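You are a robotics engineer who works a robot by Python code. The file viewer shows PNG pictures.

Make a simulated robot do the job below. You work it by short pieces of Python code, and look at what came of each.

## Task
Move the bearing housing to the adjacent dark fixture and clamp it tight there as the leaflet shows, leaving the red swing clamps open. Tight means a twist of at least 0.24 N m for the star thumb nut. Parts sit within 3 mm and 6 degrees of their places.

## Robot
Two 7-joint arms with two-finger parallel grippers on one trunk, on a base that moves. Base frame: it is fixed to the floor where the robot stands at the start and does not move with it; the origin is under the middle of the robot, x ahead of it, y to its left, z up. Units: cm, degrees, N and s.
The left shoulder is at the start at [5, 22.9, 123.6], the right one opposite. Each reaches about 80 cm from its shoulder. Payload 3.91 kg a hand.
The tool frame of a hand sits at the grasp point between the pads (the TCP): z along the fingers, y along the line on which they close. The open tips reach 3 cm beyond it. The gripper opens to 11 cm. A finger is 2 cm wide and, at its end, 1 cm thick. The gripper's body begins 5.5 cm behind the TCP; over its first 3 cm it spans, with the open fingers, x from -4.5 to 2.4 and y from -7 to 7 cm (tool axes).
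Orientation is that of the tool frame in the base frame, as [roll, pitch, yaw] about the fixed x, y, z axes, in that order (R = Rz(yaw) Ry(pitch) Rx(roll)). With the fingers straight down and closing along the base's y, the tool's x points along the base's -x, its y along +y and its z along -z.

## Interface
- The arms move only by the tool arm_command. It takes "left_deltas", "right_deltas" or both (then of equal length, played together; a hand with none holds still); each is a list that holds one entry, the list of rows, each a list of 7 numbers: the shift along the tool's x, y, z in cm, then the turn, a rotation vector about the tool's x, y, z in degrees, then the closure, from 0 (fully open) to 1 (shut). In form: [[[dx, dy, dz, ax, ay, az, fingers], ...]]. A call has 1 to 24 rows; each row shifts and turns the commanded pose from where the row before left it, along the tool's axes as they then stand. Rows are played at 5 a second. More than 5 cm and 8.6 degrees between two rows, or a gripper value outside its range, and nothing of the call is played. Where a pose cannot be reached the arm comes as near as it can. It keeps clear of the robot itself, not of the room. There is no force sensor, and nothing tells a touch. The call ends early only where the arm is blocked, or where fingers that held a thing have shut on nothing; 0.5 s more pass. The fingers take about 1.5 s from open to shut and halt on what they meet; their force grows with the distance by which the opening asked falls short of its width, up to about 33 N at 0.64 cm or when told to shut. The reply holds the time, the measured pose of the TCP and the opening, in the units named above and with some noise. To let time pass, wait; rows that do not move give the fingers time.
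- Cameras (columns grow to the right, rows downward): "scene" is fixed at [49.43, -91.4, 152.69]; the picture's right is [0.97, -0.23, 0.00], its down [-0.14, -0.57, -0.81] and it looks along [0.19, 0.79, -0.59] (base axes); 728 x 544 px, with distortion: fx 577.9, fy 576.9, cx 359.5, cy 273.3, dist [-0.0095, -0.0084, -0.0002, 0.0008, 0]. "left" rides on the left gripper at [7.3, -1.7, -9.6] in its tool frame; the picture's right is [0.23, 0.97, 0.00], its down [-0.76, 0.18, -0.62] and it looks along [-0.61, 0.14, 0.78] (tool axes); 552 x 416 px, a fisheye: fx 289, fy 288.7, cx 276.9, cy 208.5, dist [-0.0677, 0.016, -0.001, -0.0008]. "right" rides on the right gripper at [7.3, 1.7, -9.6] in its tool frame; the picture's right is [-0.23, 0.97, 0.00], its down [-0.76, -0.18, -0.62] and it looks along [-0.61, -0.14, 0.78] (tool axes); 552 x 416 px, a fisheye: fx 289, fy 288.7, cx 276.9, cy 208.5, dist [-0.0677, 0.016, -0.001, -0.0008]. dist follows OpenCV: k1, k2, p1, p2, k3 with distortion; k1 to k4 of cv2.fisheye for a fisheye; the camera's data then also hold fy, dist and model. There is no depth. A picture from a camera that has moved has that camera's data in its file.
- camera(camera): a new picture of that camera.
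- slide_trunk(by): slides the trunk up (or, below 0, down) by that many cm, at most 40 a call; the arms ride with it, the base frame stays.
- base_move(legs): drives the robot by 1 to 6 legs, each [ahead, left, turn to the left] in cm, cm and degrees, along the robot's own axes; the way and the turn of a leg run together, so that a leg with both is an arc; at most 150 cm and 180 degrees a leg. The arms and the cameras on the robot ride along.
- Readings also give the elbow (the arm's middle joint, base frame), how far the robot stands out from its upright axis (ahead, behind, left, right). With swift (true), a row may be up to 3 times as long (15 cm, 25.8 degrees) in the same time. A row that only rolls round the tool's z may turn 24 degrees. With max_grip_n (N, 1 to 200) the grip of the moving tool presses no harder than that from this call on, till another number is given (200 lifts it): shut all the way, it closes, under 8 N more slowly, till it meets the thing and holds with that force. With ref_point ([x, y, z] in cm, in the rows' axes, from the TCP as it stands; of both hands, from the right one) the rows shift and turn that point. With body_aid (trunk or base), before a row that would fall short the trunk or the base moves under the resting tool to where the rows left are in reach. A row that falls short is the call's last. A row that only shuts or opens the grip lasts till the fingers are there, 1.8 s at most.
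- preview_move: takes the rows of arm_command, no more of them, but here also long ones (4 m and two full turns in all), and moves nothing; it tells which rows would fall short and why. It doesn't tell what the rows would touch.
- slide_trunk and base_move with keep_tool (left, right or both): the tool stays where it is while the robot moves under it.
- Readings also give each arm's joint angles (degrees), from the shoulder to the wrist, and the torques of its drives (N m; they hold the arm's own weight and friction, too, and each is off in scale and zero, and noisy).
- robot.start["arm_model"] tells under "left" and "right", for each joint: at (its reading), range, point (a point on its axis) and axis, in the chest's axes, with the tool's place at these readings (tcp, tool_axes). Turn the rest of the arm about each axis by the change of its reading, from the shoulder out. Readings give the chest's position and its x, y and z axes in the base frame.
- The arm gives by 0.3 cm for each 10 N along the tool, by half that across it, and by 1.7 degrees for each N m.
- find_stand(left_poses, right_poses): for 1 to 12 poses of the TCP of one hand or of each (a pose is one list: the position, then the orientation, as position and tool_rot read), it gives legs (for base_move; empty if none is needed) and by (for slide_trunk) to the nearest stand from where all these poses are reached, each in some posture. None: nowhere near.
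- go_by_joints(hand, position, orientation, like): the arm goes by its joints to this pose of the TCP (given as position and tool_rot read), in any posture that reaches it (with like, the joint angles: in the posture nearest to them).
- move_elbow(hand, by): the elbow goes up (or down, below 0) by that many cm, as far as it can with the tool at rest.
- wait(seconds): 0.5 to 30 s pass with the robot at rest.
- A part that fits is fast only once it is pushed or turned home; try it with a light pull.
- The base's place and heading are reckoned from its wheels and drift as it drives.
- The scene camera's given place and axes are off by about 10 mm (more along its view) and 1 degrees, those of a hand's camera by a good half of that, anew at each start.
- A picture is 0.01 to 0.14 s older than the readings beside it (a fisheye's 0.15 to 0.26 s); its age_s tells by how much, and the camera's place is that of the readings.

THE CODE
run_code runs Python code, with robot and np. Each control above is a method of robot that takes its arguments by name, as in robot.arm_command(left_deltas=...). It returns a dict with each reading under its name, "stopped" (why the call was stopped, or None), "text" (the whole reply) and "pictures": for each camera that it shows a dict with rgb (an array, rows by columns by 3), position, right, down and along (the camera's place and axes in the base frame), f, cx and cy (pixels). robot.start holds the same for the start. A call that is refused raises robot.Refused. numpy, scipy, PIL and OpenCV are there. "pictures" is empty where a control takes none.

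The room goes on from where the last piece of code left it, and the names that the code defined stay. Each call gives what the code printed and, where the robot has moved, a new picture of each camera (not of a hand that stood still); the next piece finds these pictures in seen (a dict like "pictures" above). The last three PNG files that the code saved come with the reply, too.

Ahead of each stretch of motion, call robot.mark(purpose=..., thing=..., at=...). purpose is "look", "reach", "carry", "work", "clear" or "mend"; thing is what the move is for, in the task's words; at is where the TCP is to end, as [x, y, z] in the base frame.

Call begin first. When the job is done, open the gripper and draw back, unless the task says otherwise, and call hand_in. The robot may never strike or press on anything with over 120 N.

Request:
begin()

```text
The code runs in /workdir/runs/start0.
clock: 0.0
left_position: [41.16, 6.38, 119.33]
left_tool_rot: [-179.9, 0.0, -180.0]
left_opening: 10.98
left_joint angles: [110.1, 25.8, -87.3, 99.5, -70.1, 98.0, -104.3]
left_joint torques: [11.86, 0.11, 6.19, -2.63, 0.04, 0.0, -0.09]
left_elbow: [31.85, 34.35, 133.42]
right_position: [30.36, -17.9, 123.62]
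right_tool_rot: [180.0, 0.0, -179.9]
right_opening: 10.98
right_joint angles: [104.1, 48.0, -63.8, 124.0, 120.5, -113.4, 84.8]
right_joint torques: [8.66, -0.21, 2.85, -2.37, -0.08, 0.0, 0.03]
right_elbow: [26.06, -44.51, 129.77]
trunk travel left (down, up): [-45.6, 4.7]
robot x, y, heading: [-0.06, -0.26, -0.3]
stands out: [45.7, 29.5, 40.2, 51.6]
chest position: [-0.02, -0.04, 123.51]
chest axes: [[1.0, 0.0, 0.0], [0.0, 1.0, 0.0], [0.0, 0.0, 1.0]]
at 0 s; pictures: scene, right, left
```

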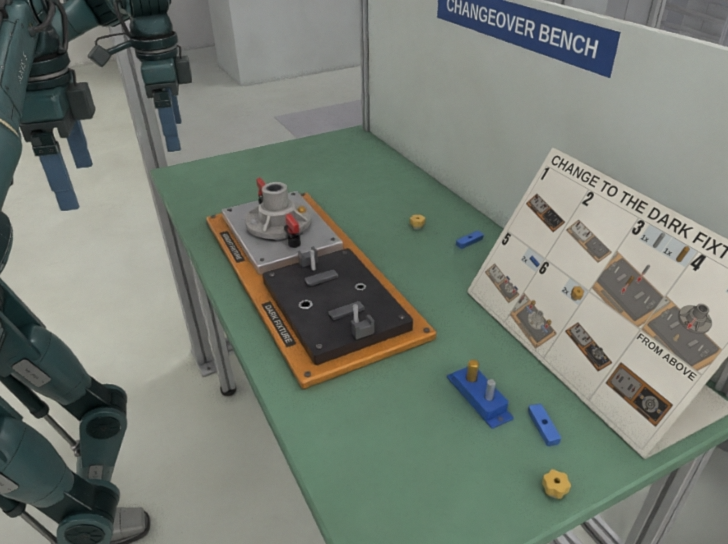

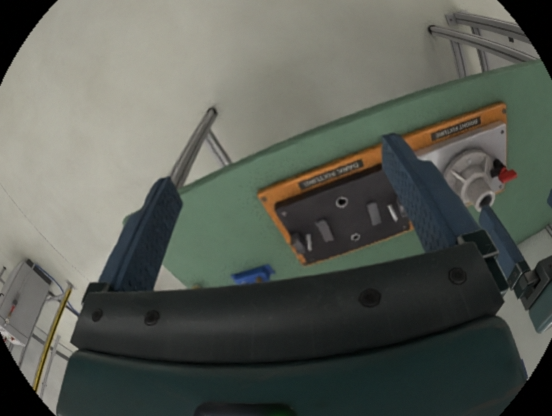

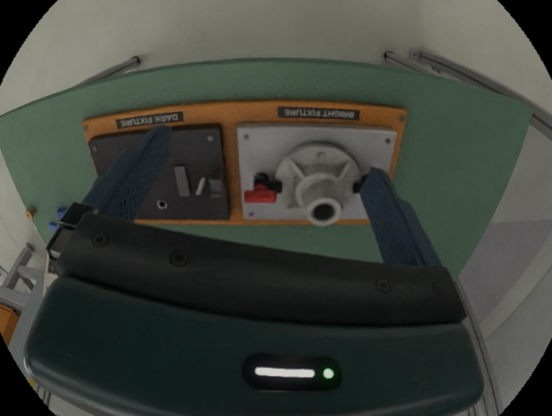

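```python
from PIL import Image
import cv2
print(robot.start.keys())
P=robot.start['pictures']
for k,v in P.items():
    print(k,{a:(b if a!='rgb' else b.shape) for a,b in v.items()})
print(robot.start['arm_model'])
def crop(img,x0,y0,x1,y1,s,name):
    im=Image.fromarray(np.asarray(img).astype(np.uint8)).crop((x0,y0,x1,y1)).resize((int((x1-x0)*s),int((y1-y0)*s)),Image.BICUBIC)
    im.save(name)
crop(P['scene']['rgb'],460,140,728,460,4,'a.png')
crop(P['scene']['rgb'],195,160,450,400,5,'b.png')
crop(P['scene']['rgb'],400,330,620,520,5,'c.png')
```

```text
dict_keys(['stopped', 'text', 'clock', 'left_position', 'left_tool_rot', 'left_opening', 'left_joint angles', 'left_joint torques', 'left_elbow', 'right_position', 'right_tool_rot', 'right_opening', 'right_joint angles', 'right_joint torques', 'right_elbow', 'trunk travel left (down, up)', 'robot x, y, heading', 'stands out', 'chest position', 'chest axes', 'pictures', 'arm_model'])
scene {'position': array([ 49.43, -91.4 , 152.69]), 'right': array([ 0.9724, -0.2335,  0.    ]), 'down': array([-0.1377, -0.5735, -0.8076]), 'along': array([ 0.1886,  0.7852, -0.5898]), 'f': 577.9, 'cx': 359.5, 'cy': 273.3, 'fy': 576.9, 'dist': array([-0.0095, -0.0084, -0.0002,  0.0008,  0.    ]), 'model': 'radial', 'age_s': 0.036, 'rgb': (544, 728, 3)}
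right {'position': array([ 23.17, -16.15, 133.31]), 'right': array([2.282e-01, 9.736e-01, 8.000e-04]), 'down': array([ 0.7621, -0.179 ,  0.6223]), 'along': array([ 0.606 , -0.1414, -0.7828]), 'f': 289.0, 'cx': 276.9, 'cy': 208.5, 'fy': 288.7, 'dist': array([-0.0677,  0.016 , -0.001 , -0.0008]), 'model': 'fisheye', 'age_s': 0.227, 'rgb': (416, 552, 3)}
left {'position': array([ 33.92,   4.63, 129.14]), 'right': array([-2.290e-01,  9.735e-01, -6.000e-04]), 'down': array([0.7612, 0.1795, 0.6231]), 'along': array([ 0.6067,  0.1422, -0.7821]), 'f': 289.0, 'cx': 276.9, 'cy': 208.5, 'fy': 288.7, 'dist': array([-0.0677,  0.016 , -0.001 , -0.0008]), 'model': 'fisheye', 'age_s': 0.223, 'rgb': (416, 552, 3)}
{'left': {'at': [110.14, 25.76, -87.34, 99.51, -70.08, 97.97, -104.32], 'range': [[-66.0, 170.0], [-23.0, 147.0], [-147.0, 147.0], [2.0, 144.0], [-164.0, 164.0], [-115.0, 115.0], [-172.0, 172.0]], 'point': [[5.0, 16.46, 0.0], [5.0, 22.9, 0.0], [12.86, 26.94, 2.88], [32.0, 34.57, 10.0], [36.16, 25.92, 12.01], [41.19, 6.36, 14.85], [41.19, 6.36, 9.35]], 'axis': [[0.0, -1.0, 0.0], [-0.3444, 0.0, 0.9388], [-0.8456, -0.4346, -0.3102], [0.3629, -0.0417, -0.9309], [-0.2465, 0.9591, -0.1391], [0.9685, 0.249, 0.0004], [-0.0005, 0.0003, 1.0]], 'slides': [False, False, False, False, False, False, False], 'tcp': [41.2, 6.35, -4.15], 'tool_axes': [[-1.0, -0.0017, -0.0005], [-0.0017, 1.0, -0.0003], [0.0005, -0.0003, -1.0]]}, 'right': {'at': [104.13, 48.02, -63.79, 124.02, 120.53, -113.44, 84.76], 'range': [[-66.0, 170.0], [-23.0, 147.0], [-147.0, 147.0], [2.0, 144.0], [-164.0, 164.0], [-115.0, 115.0], [-172.0, 172.0]], 'point': [[5.0, -16.46, 0.0], [5.0, -22.9, 0.0], [11.03, -29.81, 1.52], [26.19, -44.74, 6.24], [28.67, -36.54, 11.0], [30.38, -17.91, 19.13], [30.38, -17.9, 13.63]], 'axis': [[0.0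, -1.0, 0.0], [0.2441, 0.0, -0.9698], [0.6486, -0.7434, 0.1632], [-0.5374, -0.2954, 0.7899], [0.0838, 0.9133, 0.3986], [0.9958, -0.0914, 0.0001], [0.0002, 0.0008, -1.0]], 'slides': [False, False, False, False, False, False, False], 'tcp': [30.38, -17.89, 0.13], 'tool_axes': [[-1.0, 0.0002, -0.0002], [0.0002, 1.0, 0.0008], [0.0002, 0.0008, -1.0]]}}
at 0 s; pictures: a.png, b.png, c.png
```

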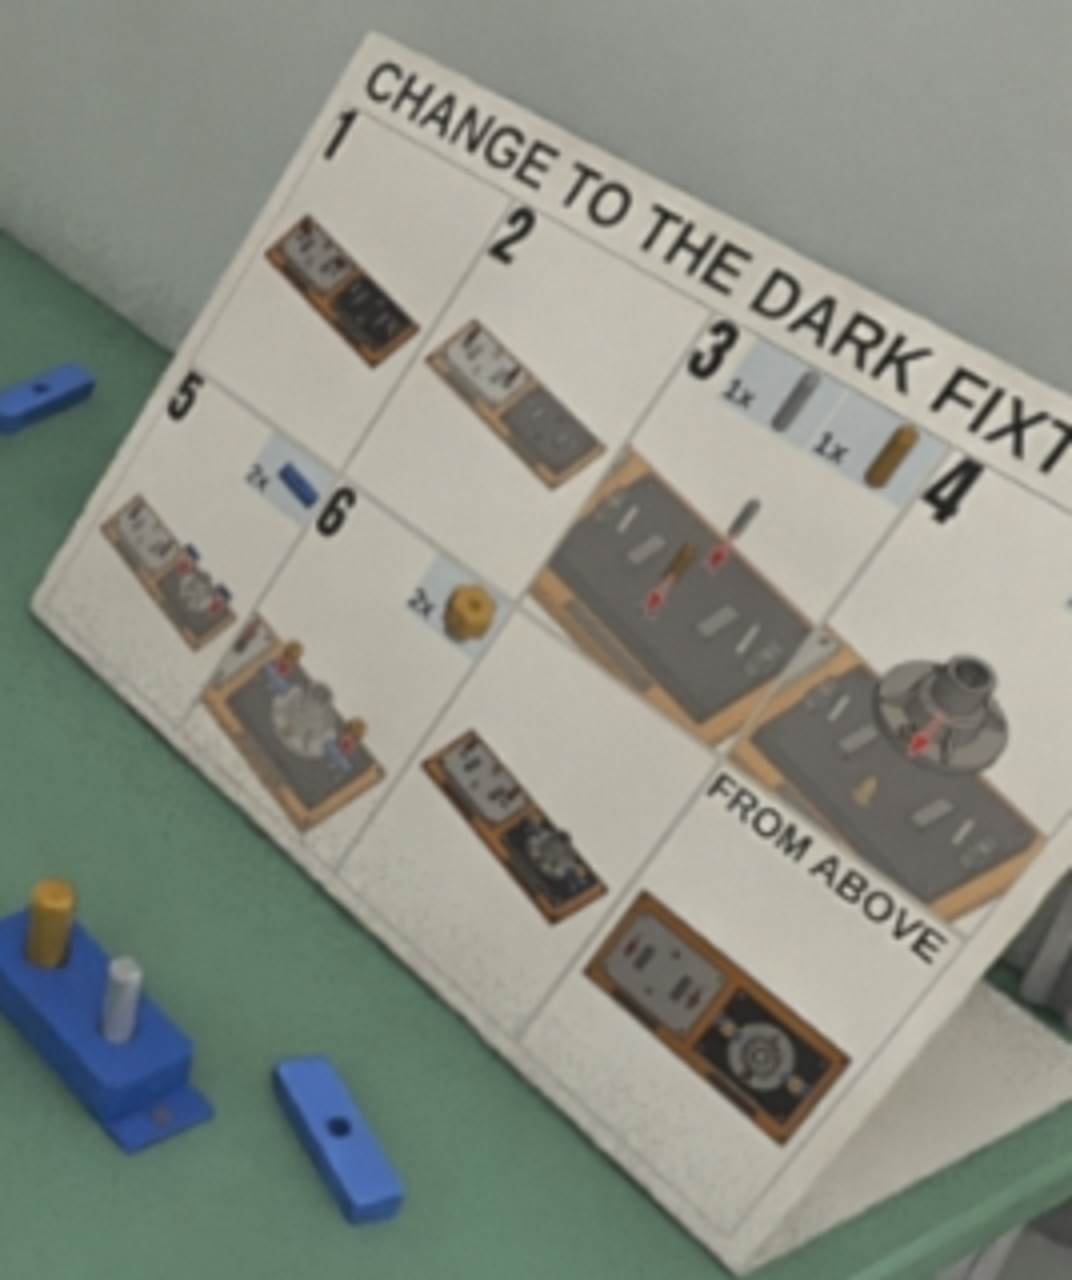

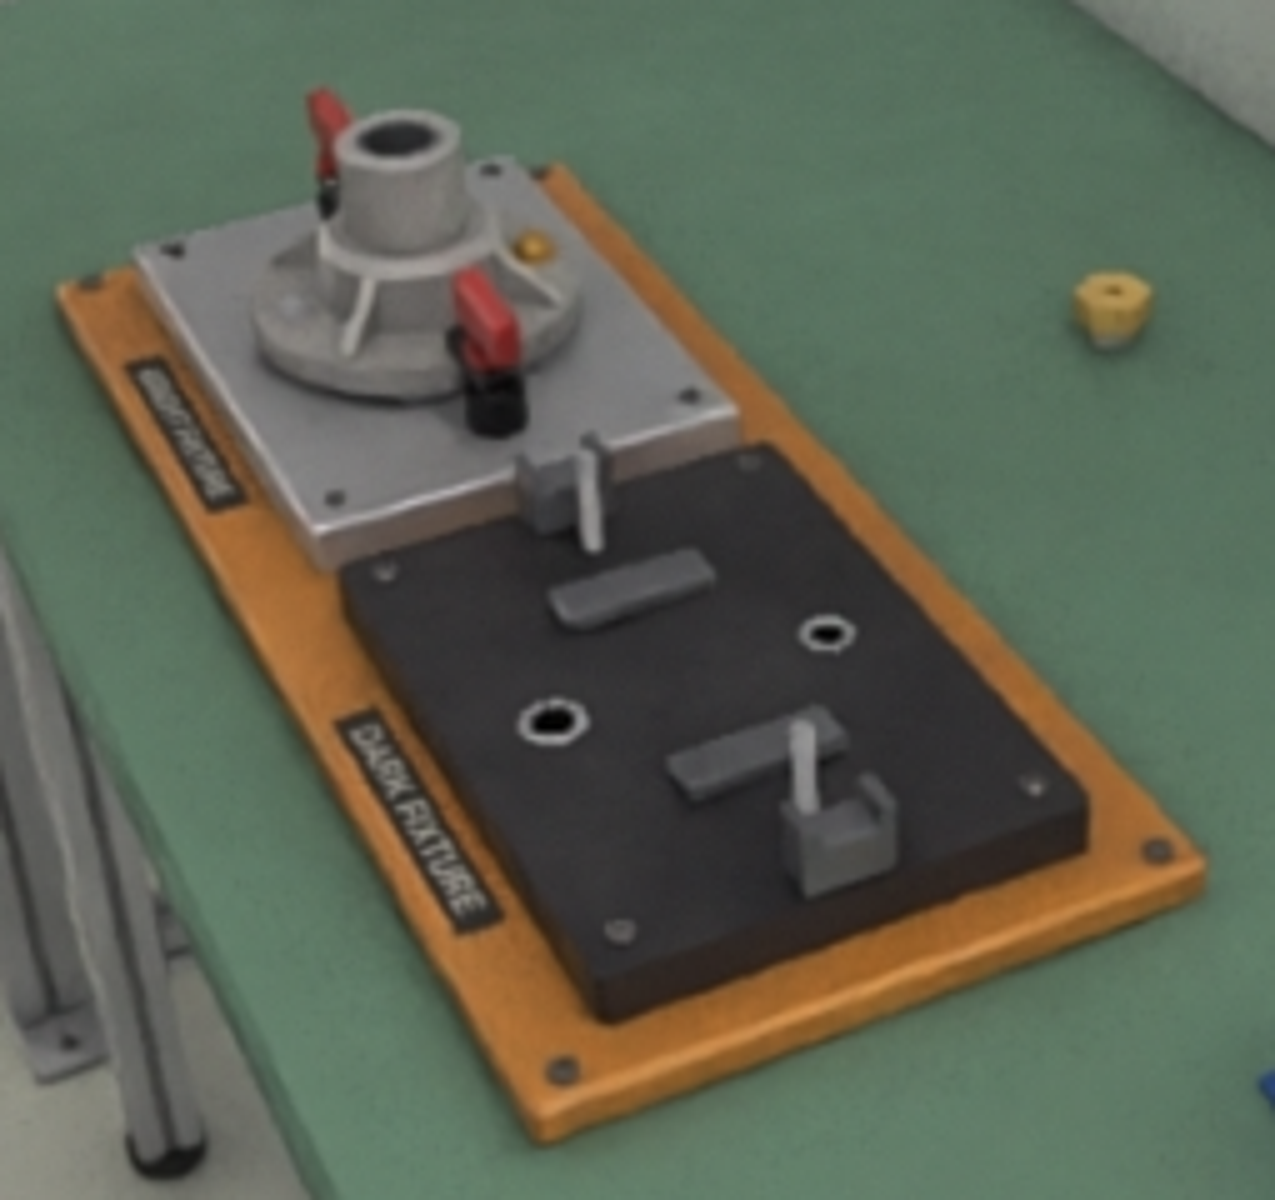

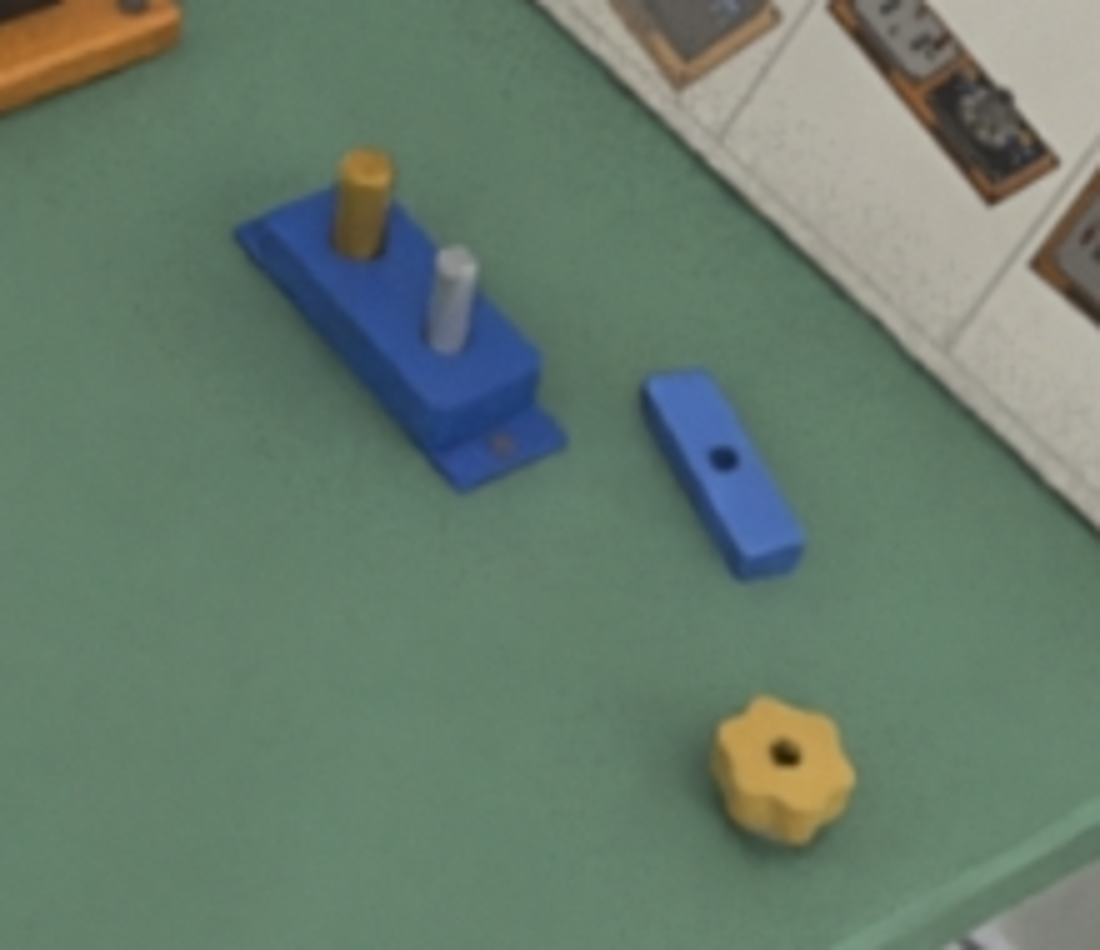

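```python
def avg(cam,n=8):
    ims=[];
    for i in range(n):
        r=robot.camera(camera=cam); p=r['pictures'][cam]; ims.append(p['rgb'].astype(float))
    p=dict(p); p['rgb']=np.mean(ims,0); return p
S0=avg('scene',16)
src=np.float32([[553.5,148],[ 760,224],[645,459],[467.5,292]])
img=S0['rgb'].astype(np.float32)
W,H=1500,1000
# corners of grid
M=cv2.getPerspectiveTransform(np.float32([[553.5,148],[783,259],[645,459],[467.5,292]]),np.float32([[0,0],[W,0],[W,H],[0,H]]))
o=cv2.warpPerspective(img,M,(W,H),flags=cv2.INTER_LANCZOS4)
Image.fromarray(np.clip(o,0,255).astype(np.uint8)).save('a.png')
L0=avg('left',8); R0=avg('right',8)
crop(L0['rgb'],220,90,420,240,6,'b.png')
crop(R0['rgb'],240,100,540,290,4.5,'c.png')
print(robot.camera(camera='scene')['text'])
```

```text
taken
at 0 s; pictures: a.png, b.png, c.png
```

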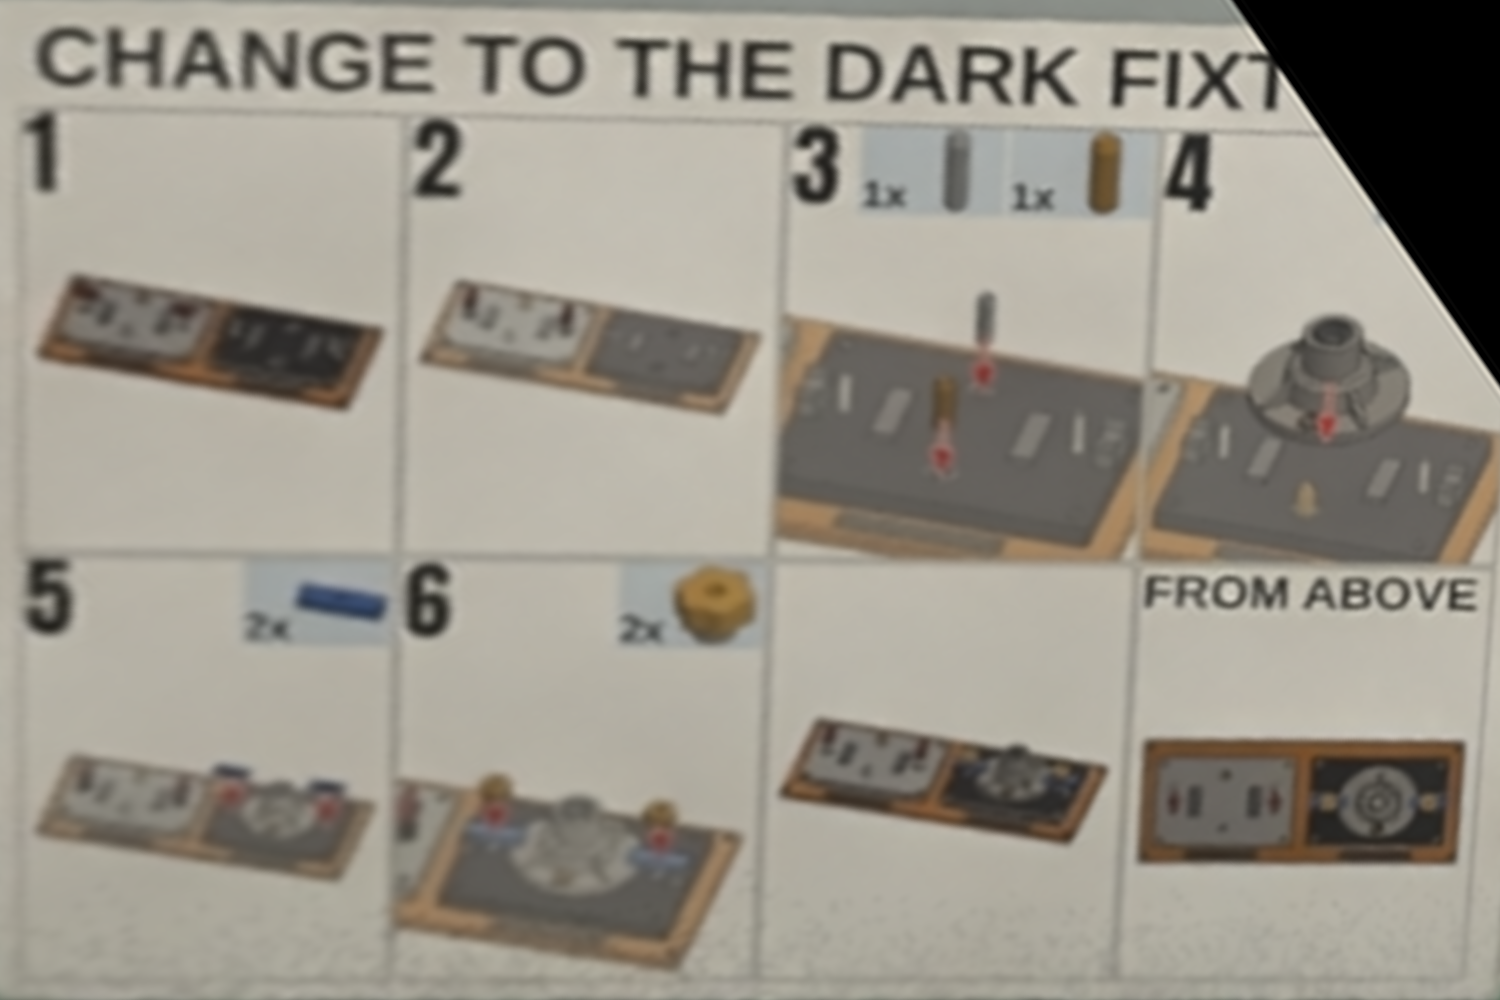

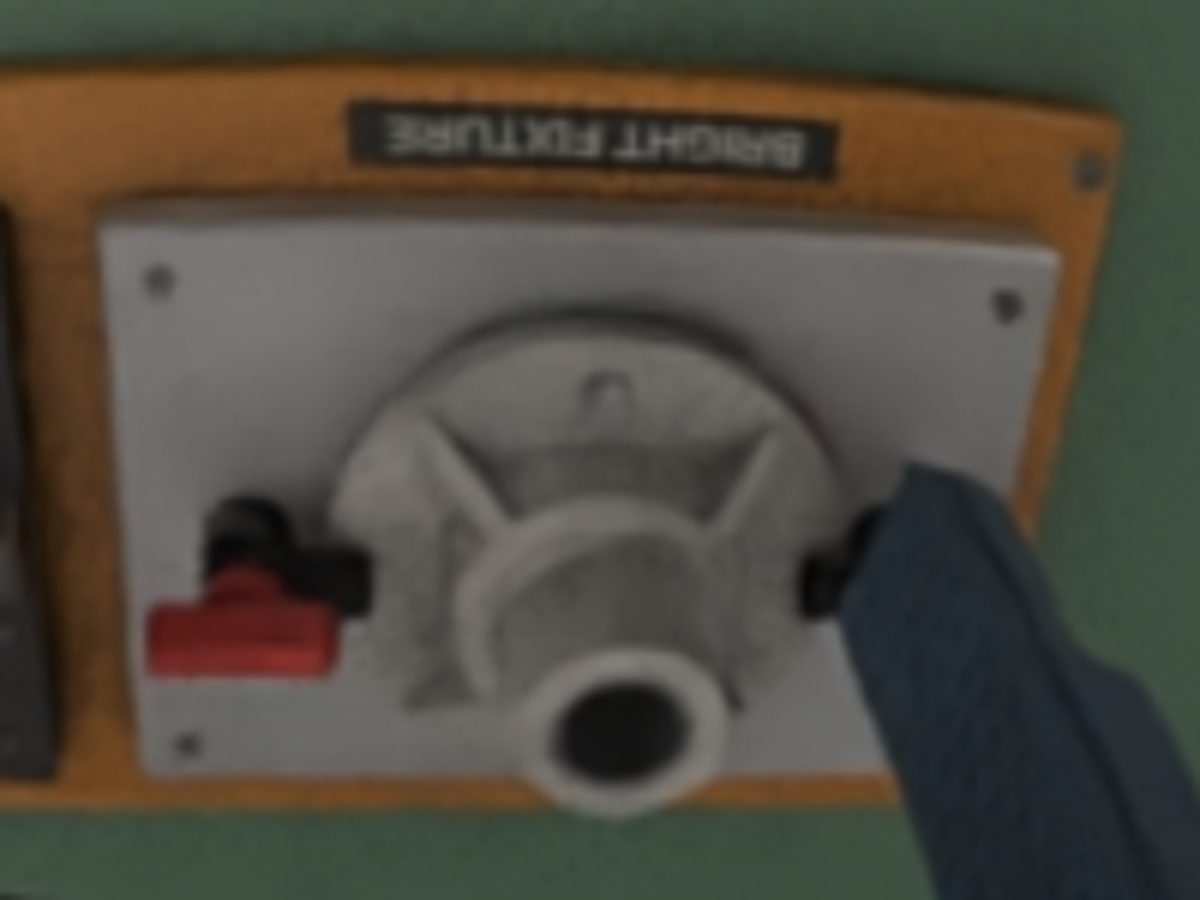

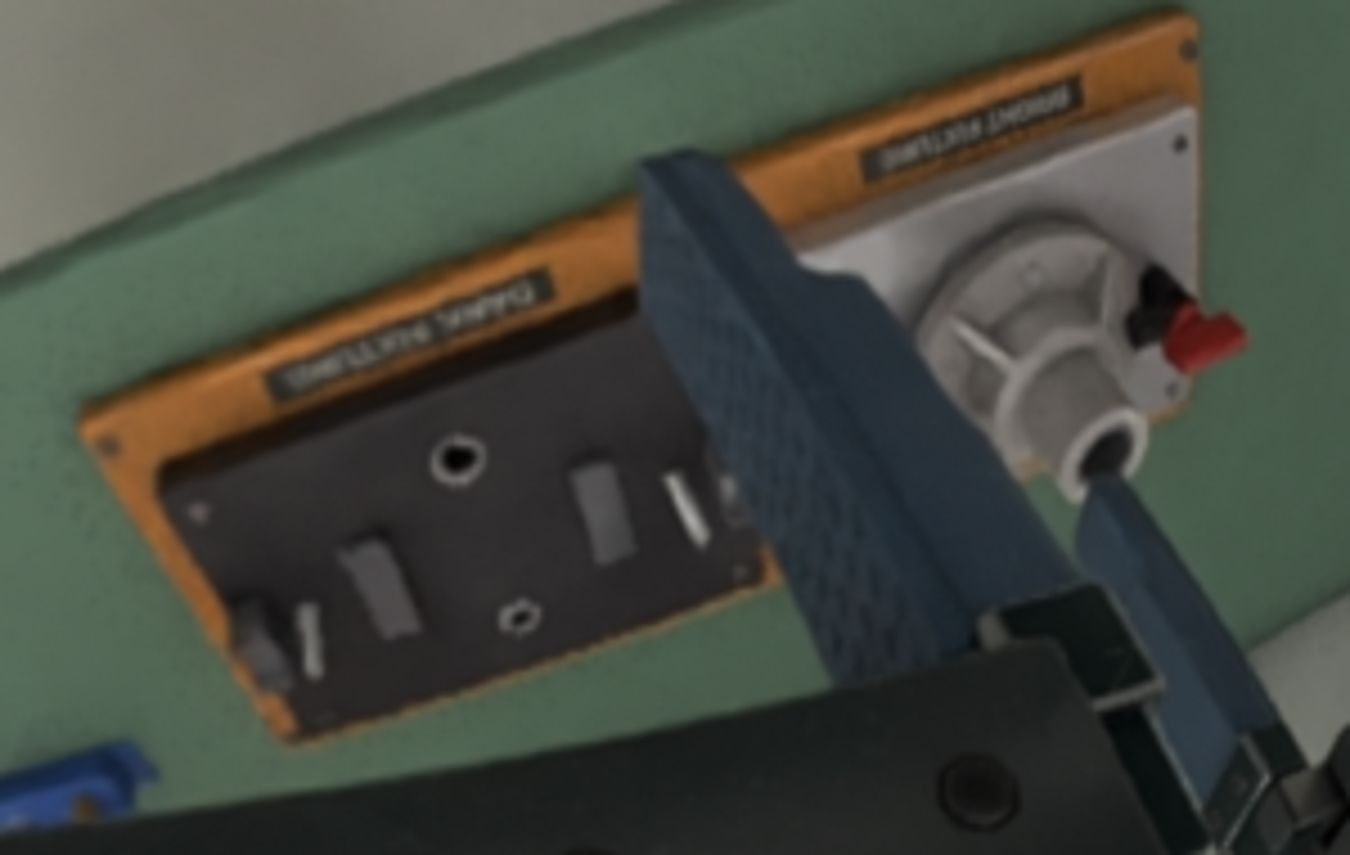

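```python
from scipy.spatial.transform import Rotation as Rot
from scipy.optimize import least_squares
np.set_printoptions(precision=2,suppress=True,linewidth=150)
def K(p): return np.array([[p['f'],0,p['cx']],[0,p['fy'],p['cy']],[0,0,1.]])
def camR(p):
    M=np.stack([p['right'],p['down'],p['along']],1); u,s,vt=np.linalg.svd(M); return u@vt
def ray(p,uv):
    a=np.array(uv,float).reshape(-1,1,2)
    if p['model']=='fisheye': n=cv2.fisheye.undistortPoints(a,K(p),np.array(p['dist']).reshape(4,1))
    else: n=cv2.undistortPoints(a,K(p),np.array(p['dist']))
    d=np.array([*n[0,0],1.]); d=camR(p)@d; return d/np.linalg.norm(d)
def proj(p,X):
    X=np.array(X,float).reshape(-1,3); c=(X-p['position'])@camR(p)
    if p['model']=='fisheye':
        r=np.hypot(c[:,0],c[:,1]); th=np.arctan2(r,c[:,2]); k=p['dist']
        td=th*(1+k[0]*th**2+k[1]*th**4+k[2]*th**6+k[3]*th**8); s=td/np.maximum(r,1e-9)
        return np.stack([p['f']*c[:,0]*s+p['cx'],p['fy']*c[:,1]*s+p['cy']],1)
    x=c[:,0]/c[:,2];y=c[:,1]/c[:,2];k1,k2,p1,p2,k3=p['dist'];r2=x*x+y*y;g=1+k1*r2+k2*r2**2+k3*r2**3
    xd=x*g+2*p1*x*y+p2*(r2+2*x*x);yd=y*g+p1*(r2+2*y*y)+2*p2*x*y
    return np.stack([p['f']*xd+p['cx'],p['fy']*yd+p['cy']],1)
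def onz(p,uv,z):
    d=ray(p,uv); return p['position']+d*(z-p['position'][2])/d[2]
def tri(obs):
    A=np.zeros((3,3));b=np.zeros(3)
    for p,uv in obs:
        d=ray(p,uv);Q=np.eye(3)-np.outer(d,d);A+=Q;b+=Q@p['position']
    X=np.linalg.solve(A,b); return X,[ (proj(p,X)[0]-uv).round(1) for p,uv in obs]
def gcrop(p,x0,y0,x1,y1,s,name,step=10,gam=1.0,pts=None):
    img=np.clip(np.asarray(p['rgb'],float),0,255); img=255*(img/255)**gam
    M=np.float32([[s,0,-x0*s],[0,s,-y0*s]])
    o=cv2.warpAffine(img.astype(np.float32),M,(int((x1-x0)*s),int((y1-y0)*s)),flags=cv2.INTER_CUBIC)
    o=np.ascontiguousarray(np.clip(o,0,255).astype(np.uint8))
    if pts is not None:
        for u,v in pts: cv2.circle(o,(int(round((u-x0)*s)),int(round((v-y0)*s))),2,(255,0,255),-1)
    Image.fromarray(o).save(name)
img=S0['rgb'].astype(np.float32)
def panel(x0,y0,x1,y1,s):
    A=np.array([[s,0,-x0*s],[0,s,-y0*s],[0,0,1]])@M
    o=cv2.warpPerspective(img,A,(int((x1-x0)*s),int((y1-y0)*s)),flags=cv2.INTER_LANCZOS4)
    return np.clip(255*(np.clip(o,0,255)/220)**0.8,0,255).astype(np.uint8)
o=np.vstack([np.hstack([panel(30,250,230,400,3.5),panel(410,250,610,400,3.5)]),np.hstack([panel(770,690,970,840,3.5),panel(1120,725,1320,875,3.5)])])
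Image.fromarray(o).save('a.png')
gcrop(S0,200,160,450,400,5,'b.png',gam=0.8)
gcrop(L0,70,90,270,240,6,'c.png',gam=0.7)
```

```text
at 0 s; pictures: a.png, b.png, c.png
```

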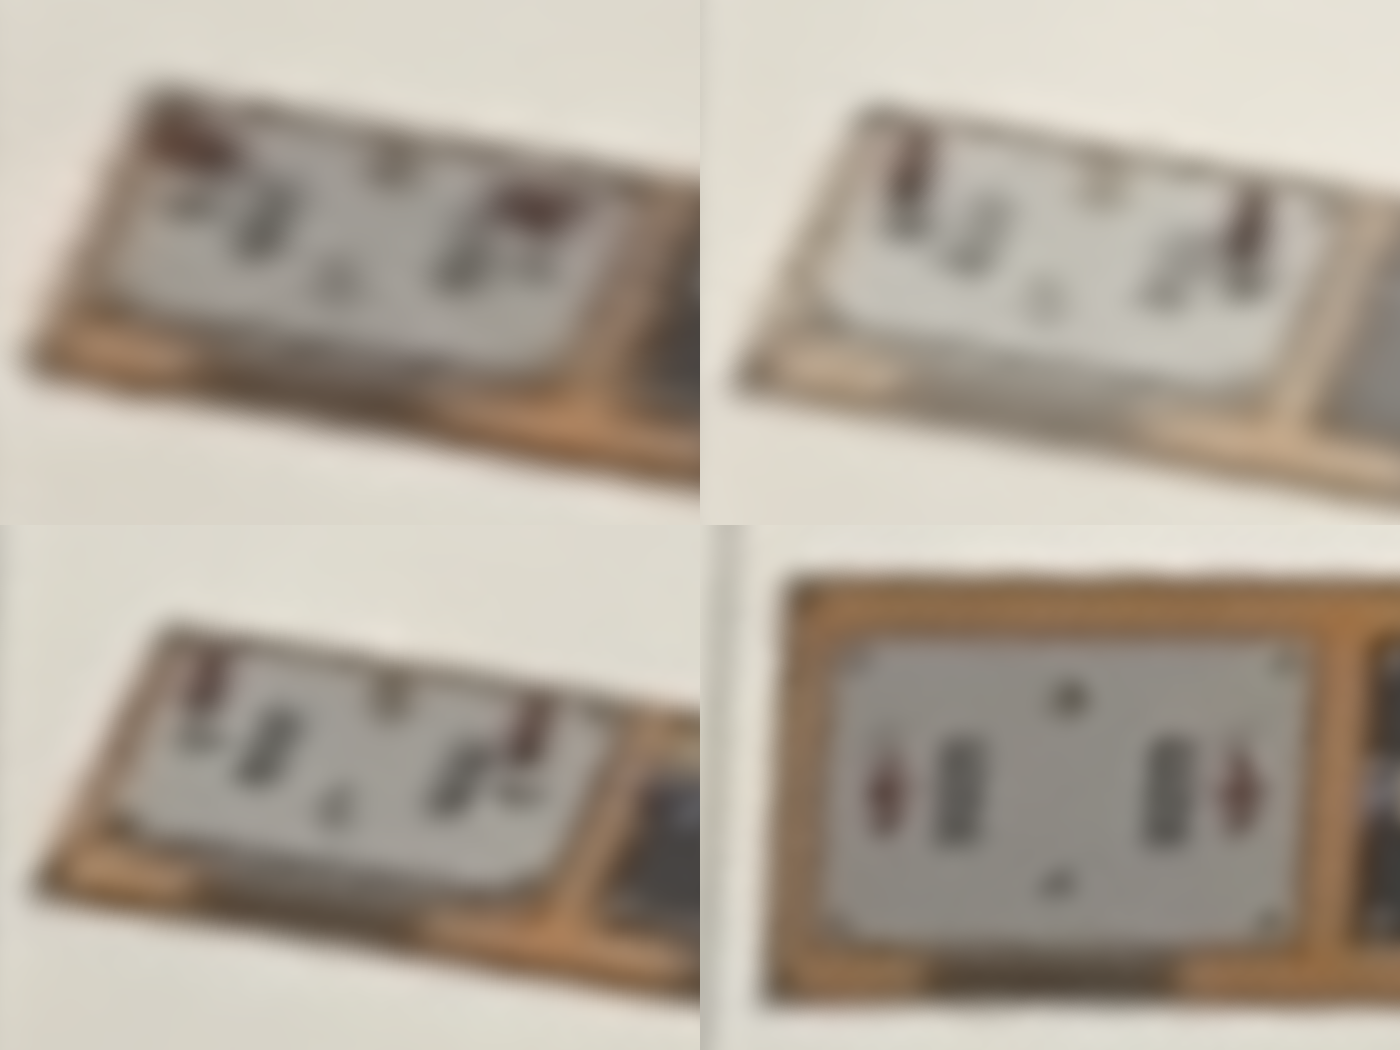

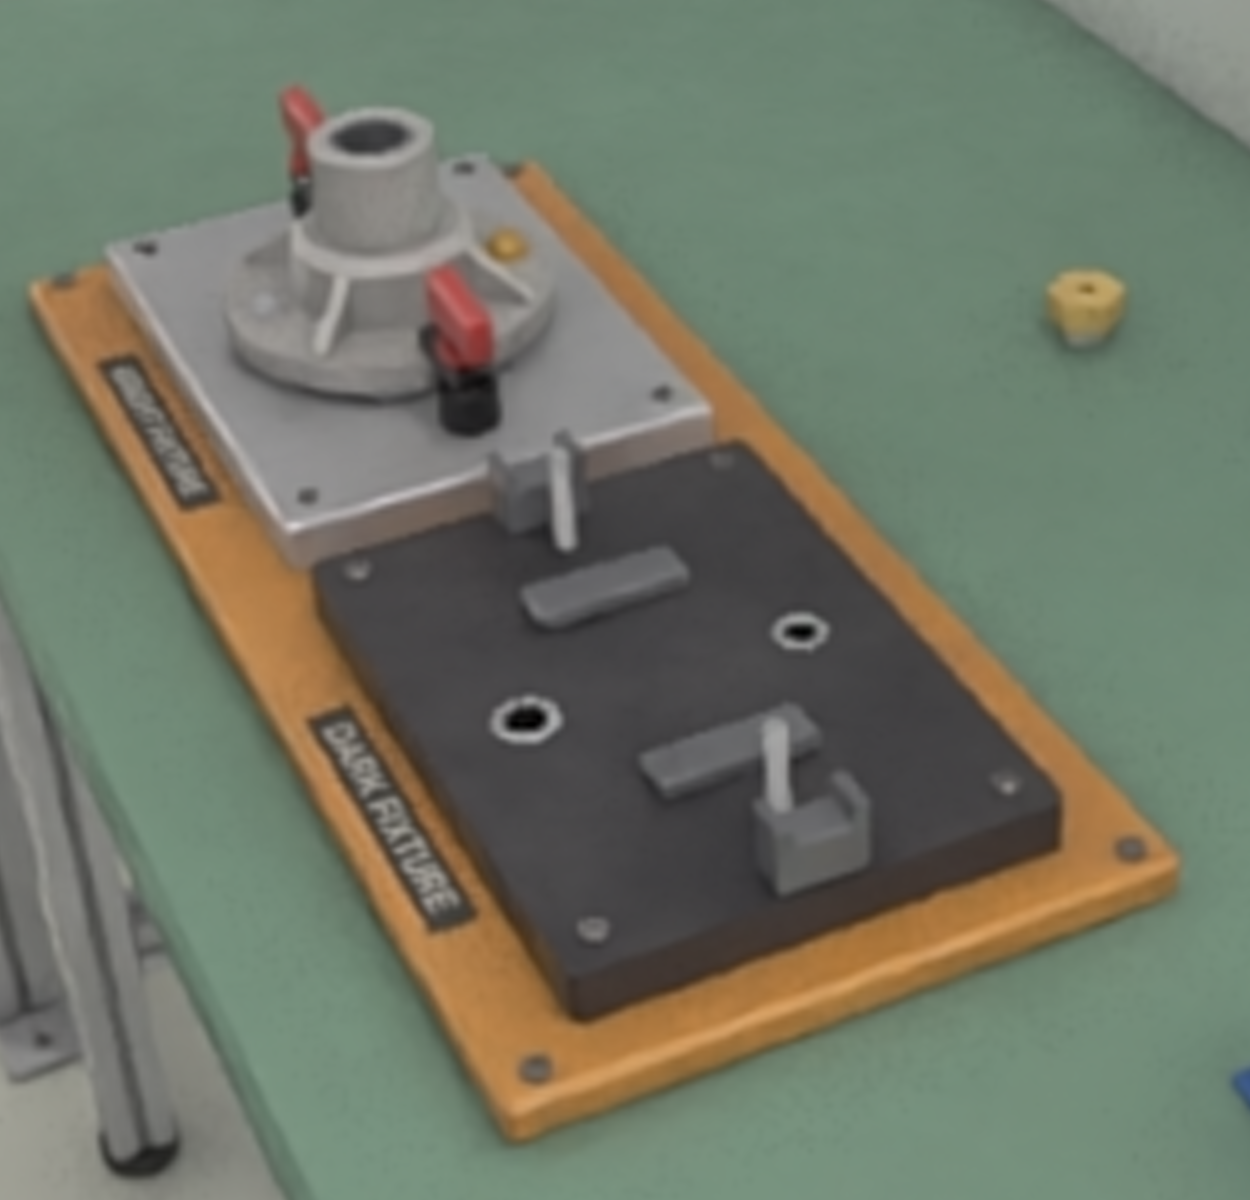

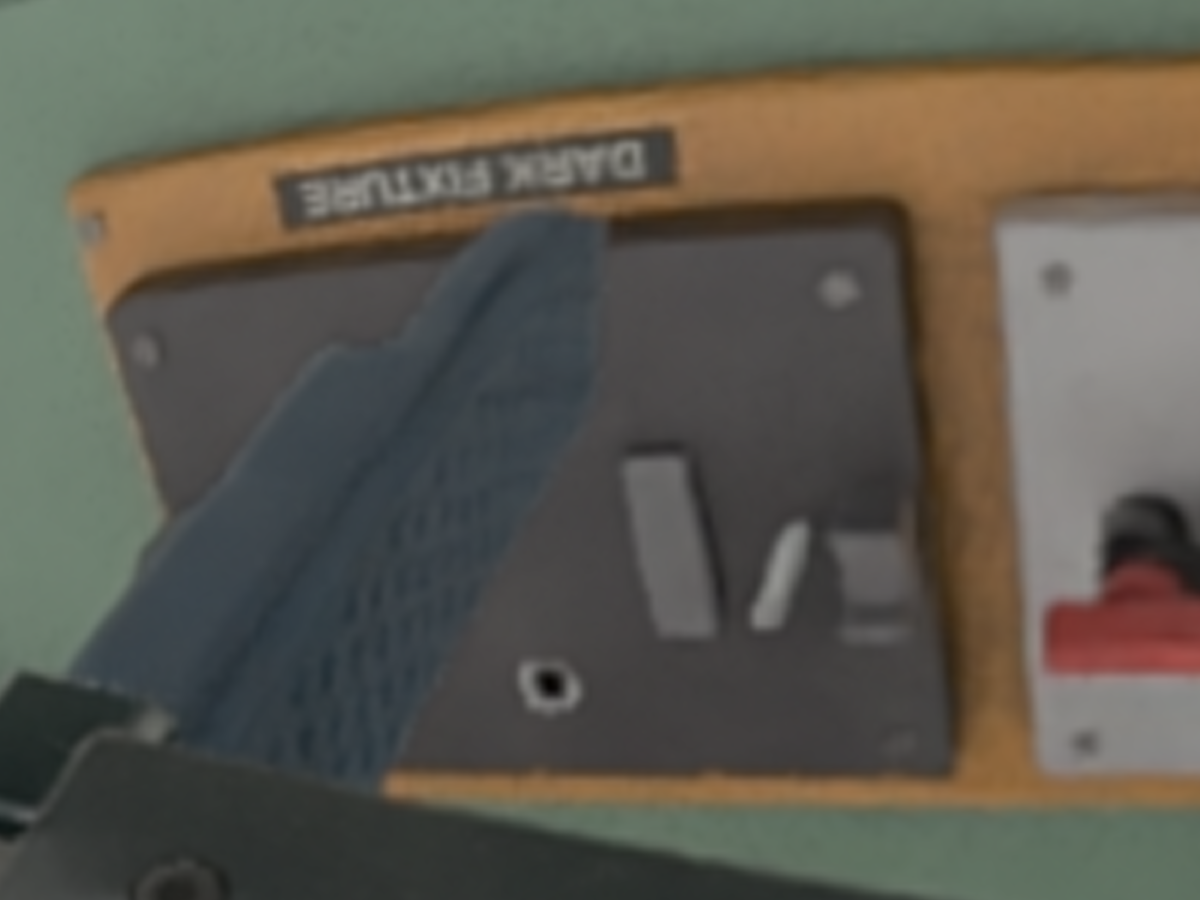

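```python
s=lambda x,y:np.array([200+x/5,160+y/5])
l=lambda x,y:np.array([70+x/6,90+y/6])
l2=lambda x,y:np.array([220+(x+.5)/6-.5,90+(y+.5)/6-.5])
r_=lambda x,y:np.array([240+(x+.5)/4.5-.5,100+(y+.5)/4.5-.5])
OBS0={
 'oNL':[(S0,s(63,281)),(L0,l2(1088,170)),(R0,r_(1188,48))],
 'oNR':[(S0,s(537,1068)),(L0,l(92,226)),(R0,r_(109,444))],
 'bNL':[(S0,s(146,247)),(L0,l2(1007,304)),(R0,r_(1181,144))],
 'bFL':[(S0,s(464,168)),(R0,r_(1173,390))],
 'bNR':[(S0,s(307,496)),(L0,l(1056,277))],
 'bFR':[(S0,s(662,393)),(L0,l(1086,741))],
 'dNL':[(S0,s(358,569)),(L0,l(838,288))],
 'dFL':[(S0,s(722,459)),(L0,l(900,742)),(R0,r_(741,573))],
 'dNR':[(S0,s(593,928)),(L0,l(146,350)),(R0,r_(199,511))],
 'hB':[(S0,s(526,719)),(R0,r_(458,459))],
 'hS':[(S0,s(800,631)),(L0,l(549,683)),(R0,r_(519,617))],
 'sLb':[(S0,s(567,544)),(L0,l(797,527)),(R0,r_(675,478))],
 'sLt':[(S0,s(559,452)),(L0,l(765,620)),(R0,r_(702,541))],
 'sRt':[(S0,s(774,724)),(R0,r_(315,672))],
 'bore':[(S0,s(371,135)),(L0,l2(624,731)),(R0,r_(1103,455))],
 'cRt':[(S0,s(462,298)),(L0,l2(241,658))],
}
for k,o in OBS0.items(): print(k,*tri(o))
```

```text
oNL [43.78 28.9  85.56] [array([ 1.2, -3.6]), array([1.4, 1. ]), array([-3.8, -3.1])]
oNR [ 56.42 -26.95  86.26] [array([-0.2, -0.8]), array([ 1.2, -0.1]), array([-1.5,  0.3])]
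bNL [47.75 26.8  88.01] [array([ 1.1, -3.7]), array([1.2, 0.9]), array([-3.7, -3.2])]
bFL [62.74 30.   88.41] [array([ 1.2, -3.3]), array([-1.9, -2.6])]
bNR [52.68  4.07 87.95] [array([ 1. , -0.7]), array([-0.1, -1.5])]
bFR [67.59  7.63 88.32] [array([ 0.6, -0.7]), array([-0.1, -1. ])]
dNL [54.05 -1.56 88.14] [array([ 0.9, -0.7]), array([-0.1, -1.3])]
dFL [68.94  2.21 88.71] [array([ 0.6, -2.1]), array([0.8, 0.4]), array([-1.9, -1.4])]
dNR [ 59.11 -23.43  88.65] [array([ 0.8, -1.6]), array([ 1. , -0.7]), array([-1.6, -0.1])]
hB [ 58.94 -11.54  88.06] [array([ 1.4, -1.9]), array([-1.2, -1.7])]
hS [69.32 -9.43 88.51] [array([ 0.6, -1.6]), array([ 0.6, -0. ]), array([-1.3, -0.8])]
sLb [62.02 -1.63 88.41] [array([ 0.6, -2.3]), array([1.1, 0.8]), array([-2.5, -1.8])]
sLt [62.02 -1.65 92.8 ] [array([ 1.1, -2.9]), array([0.7, 0.2]), array([-2.3, -2.2])]
sRt [ 66.08 -19.48  92.68] [array([ 1. , -1.6]), array([-0.8, -1.3])]
bore [57.61 17.06 97.3 ] [array([ 1.3, -3.5]), array([-0., -0.]), array([-2.1, -3. ])]
cRt [59.8   7.99 93.83] [array([ 1. , -1.1]), array([-0.2, -1.9])]
at 0 s; pictures: none, as the robot has not moved
```

```python
for n,uv,z in [('nutA',(417.5,217.6),87.3),('strapA',(470,237),86.2),('gold',(472.8,362.5),90),('silver',(491,382),90),('strapB',(544.3,421.3),86.2),('nutB',(556.5,480),87.3),
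   ('leafBL',(467.5,292),85),('leafBR',(645,459),85),('tab1',(152,170),85),('tab2',(363,128),85),('tab3',(327,543),85),('tab4',(720,425),85)]:
    print(n,onz(S0,uv,z))
gcrop(S0,395,200,495,260,12,'a.png',gam=0.9)
gcrop(S0,435,345,585,510,8,'b.png',gam=0.9)
print(robot.start['text'])
```

```text
nutA [87.69 13.   87.3 ]
strapA [96.7   4.41 86.2 ]
gold [ 80.83 -34.32  90.  ]
silver [ 81.87 -38.69  90.  ]
strapB [ 88.16 -44.44  86.2 ]
nutB [ 84.45 -54.28  87.3 ]
leafBL [ 89.63 -11.95  85.  ]
leafBR [ 99.23 -52.88  85.  ]
tab1 [28.62 56.52 85.  ]
tab2 [89.58 71.27 85.  ]
tab3 [ 54.25 -54.39  85.  ]
tab4 [113.6  -50.35  85.  ]
clock: 0.0
left_position: [41.16, 6.38, 119.33]
left_tool_rot: [-179.9, 0.0, -180.0]
left_opening: 10.98
left_joint angles: [110.1, 25.8, -87.3, 99.5, -70.1, 98.0, -104.3]
left_joint torques: [11.86, 0.11, 6.19, -2.63, 0.04, 0.0, -0.09]
left_elbow: [31.85, 34.35, 133.42]
right_position: [30.36, -17.9, 123.62]
right_tool_rot: [180.0, 0.0, -179.9]
right_opening: 10.98
right_joint angles: [104.1, 48.0, -63.8, 124.0, 120.5, -113.4, 84.8]
right_joint torques: [8.66, -0.21, 2.85, -2.37, -0.08, 0.0, 0.03]
right_elbow: [26.06, -44.51, 129.77]
trunk travel left (down, up): [-45.6, 4.7]
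robot x, y, heading: [-0.06, -0.26, -0.3]
stands out: [45.7, 29.5, 40.2, 51.6]
chest position: [-0.02, -0.04, 123.51]
chest axes: [[1.0, 0.0, 0.0], [0.0, 1.0, 0.0], [0.0, 0.0, 1.0]]
at 0 s; pictures: a.png, b.png
```

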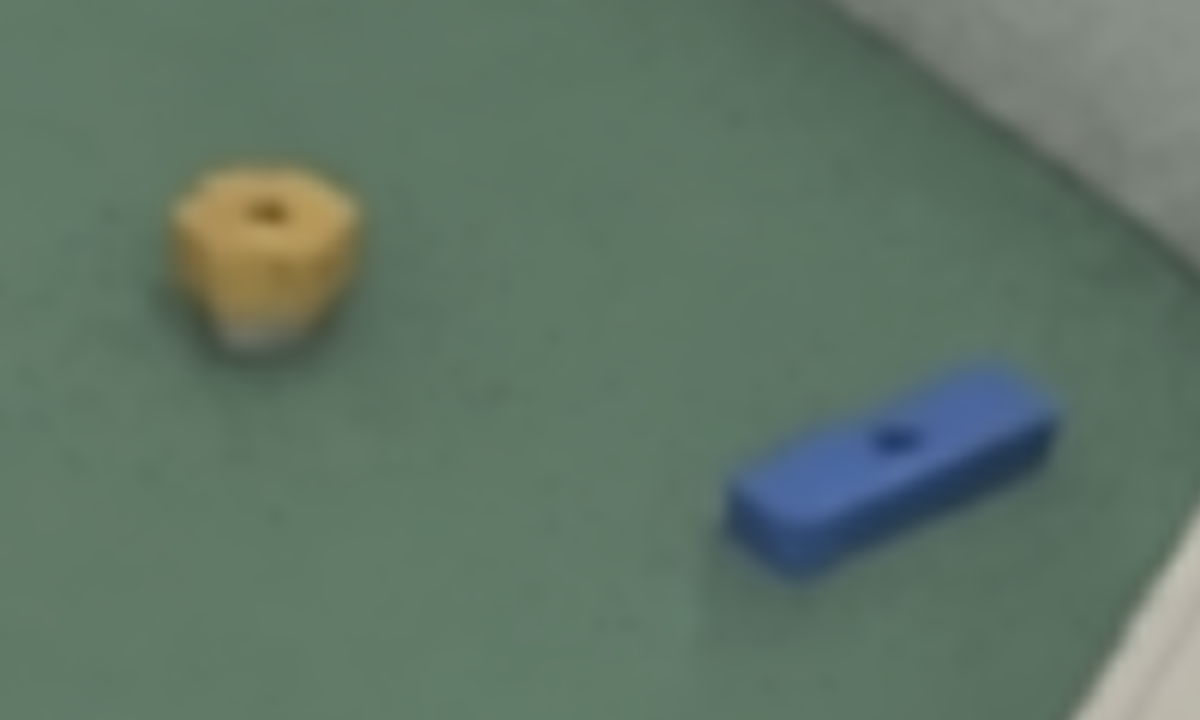

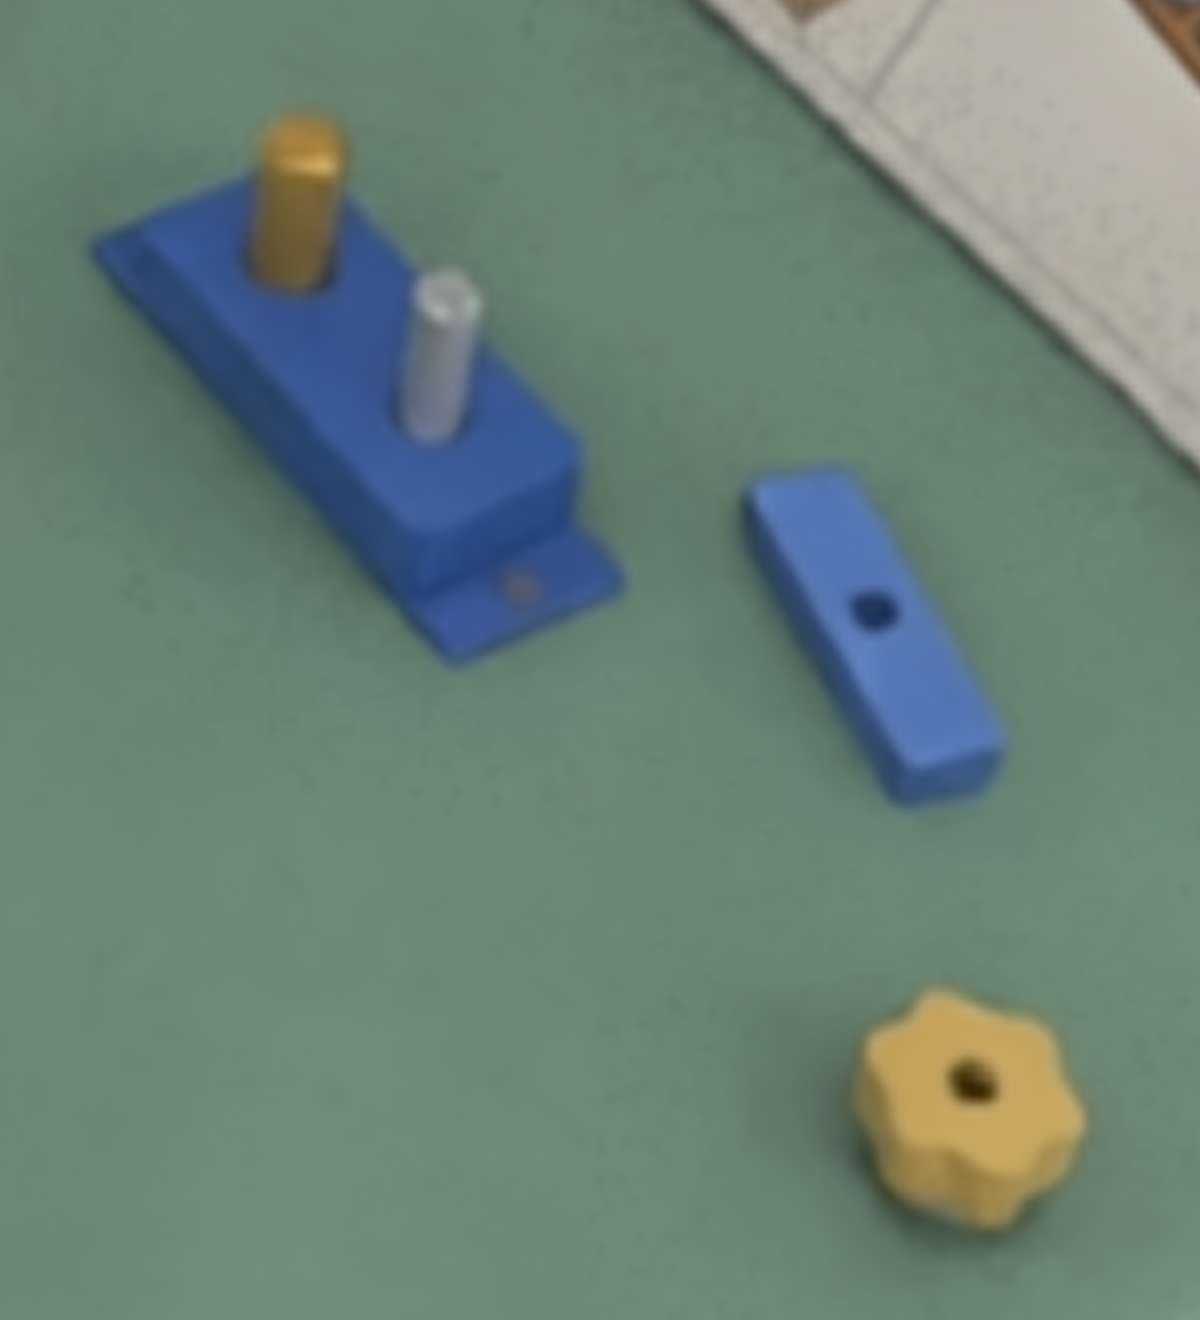

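```python
def Rdown(yaw,tilt=0,tdir=None):
    # yaw=0: start orientation (tool x = -base x). tilt: fingers lean toward azimuth tdir
    R=Rot.from_euler('z',yaw,degrees=True).as_matrix()@np.diag([-1.,1,-1])
    if tilt:
        a=np.radians(yaw if tdir is None else tdir); ax=np.array([np.sin(a),-np.cos(a),0])
        R=Rot.from_rotvec(ax*np.radians(tilt)).as_matrix()@R
    return R
def rpy(R): return Rot.from_matrix(R).as_euler('xyz',degrees=True)
def pose(p,R): return [float(x) for x in list(p)+list(rpy(R))]
print(Rdown(0,20)[:,2])
for tl in [0,20,35]:
    try:
        r=robot.find_stand(left_poses=[pose([96.7,4.4,88],Rdown(20,tl)),pose([87.7,13,89],Rdown(13)),pose([55.6,26,95],Rdown(13)),pose([62,-1.6,95],Rdown(13))],
                   right_poses=[pose([80.8,-34.3,91],Rdown(13)),pose([88.2,-44.4,88],Rdown(13)),pose([84.5,-54.3,88],Rdown(13)),pose([59,-11.5,93],Rdown(13))])
        print(tl,r['text'])
    except Exception as e: print(tl,e)
for tl in [0,20,35]:
    r=robot.find_stand(left_poses=[pose([96.7,4.4,88],Rdown(20,tl))]); print(tl,r['text'])
def ony(p,uv,y):
    d=ray(p,uv); return p['position']+d*(y-p['position'][1])/d[1]
print('foot',onz(S0,(150,520),2),'kneeL',ony(S0,(127,405),12),'kneeR',ony(S0,(115,530),-12),'hip',ony(S0,(10,240),0),'leg',onz(S0,(228,392),0))
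gcrop(S0,0,0,300,544,2.5,'a.png',gam=0.6)
```

```text
[ 0.34  0.   -0.94]
0 legs: None
by: None
20 legs: [[30.0, -22.5, 0.0]]
by: -10.0
35 legs: [[30.0, -22.5, 0.0]]
by: -10.0
0 legs: [[22.5, -7.5, 0.0], [0.0, 0.0, -60.0]]
by: -10.0
20 legs: [[22.5, -7.5, 0.0], [0.0, 0.0, -60.0]]
by: 0.0
35 legs: [[22.5, -7.5, 0.0], [0.0, 0.0, -30.0]]
by: -20.0
foot [13.24  8.96  2.  ] kneeL [16.87 12.   45.61] kneeR [ 13.13 -12.    32.41] hip [ 11.83   0.   101.02] leg [37.02 54.04  0.  ]
at 0 s; pictures: scene, a.png
```

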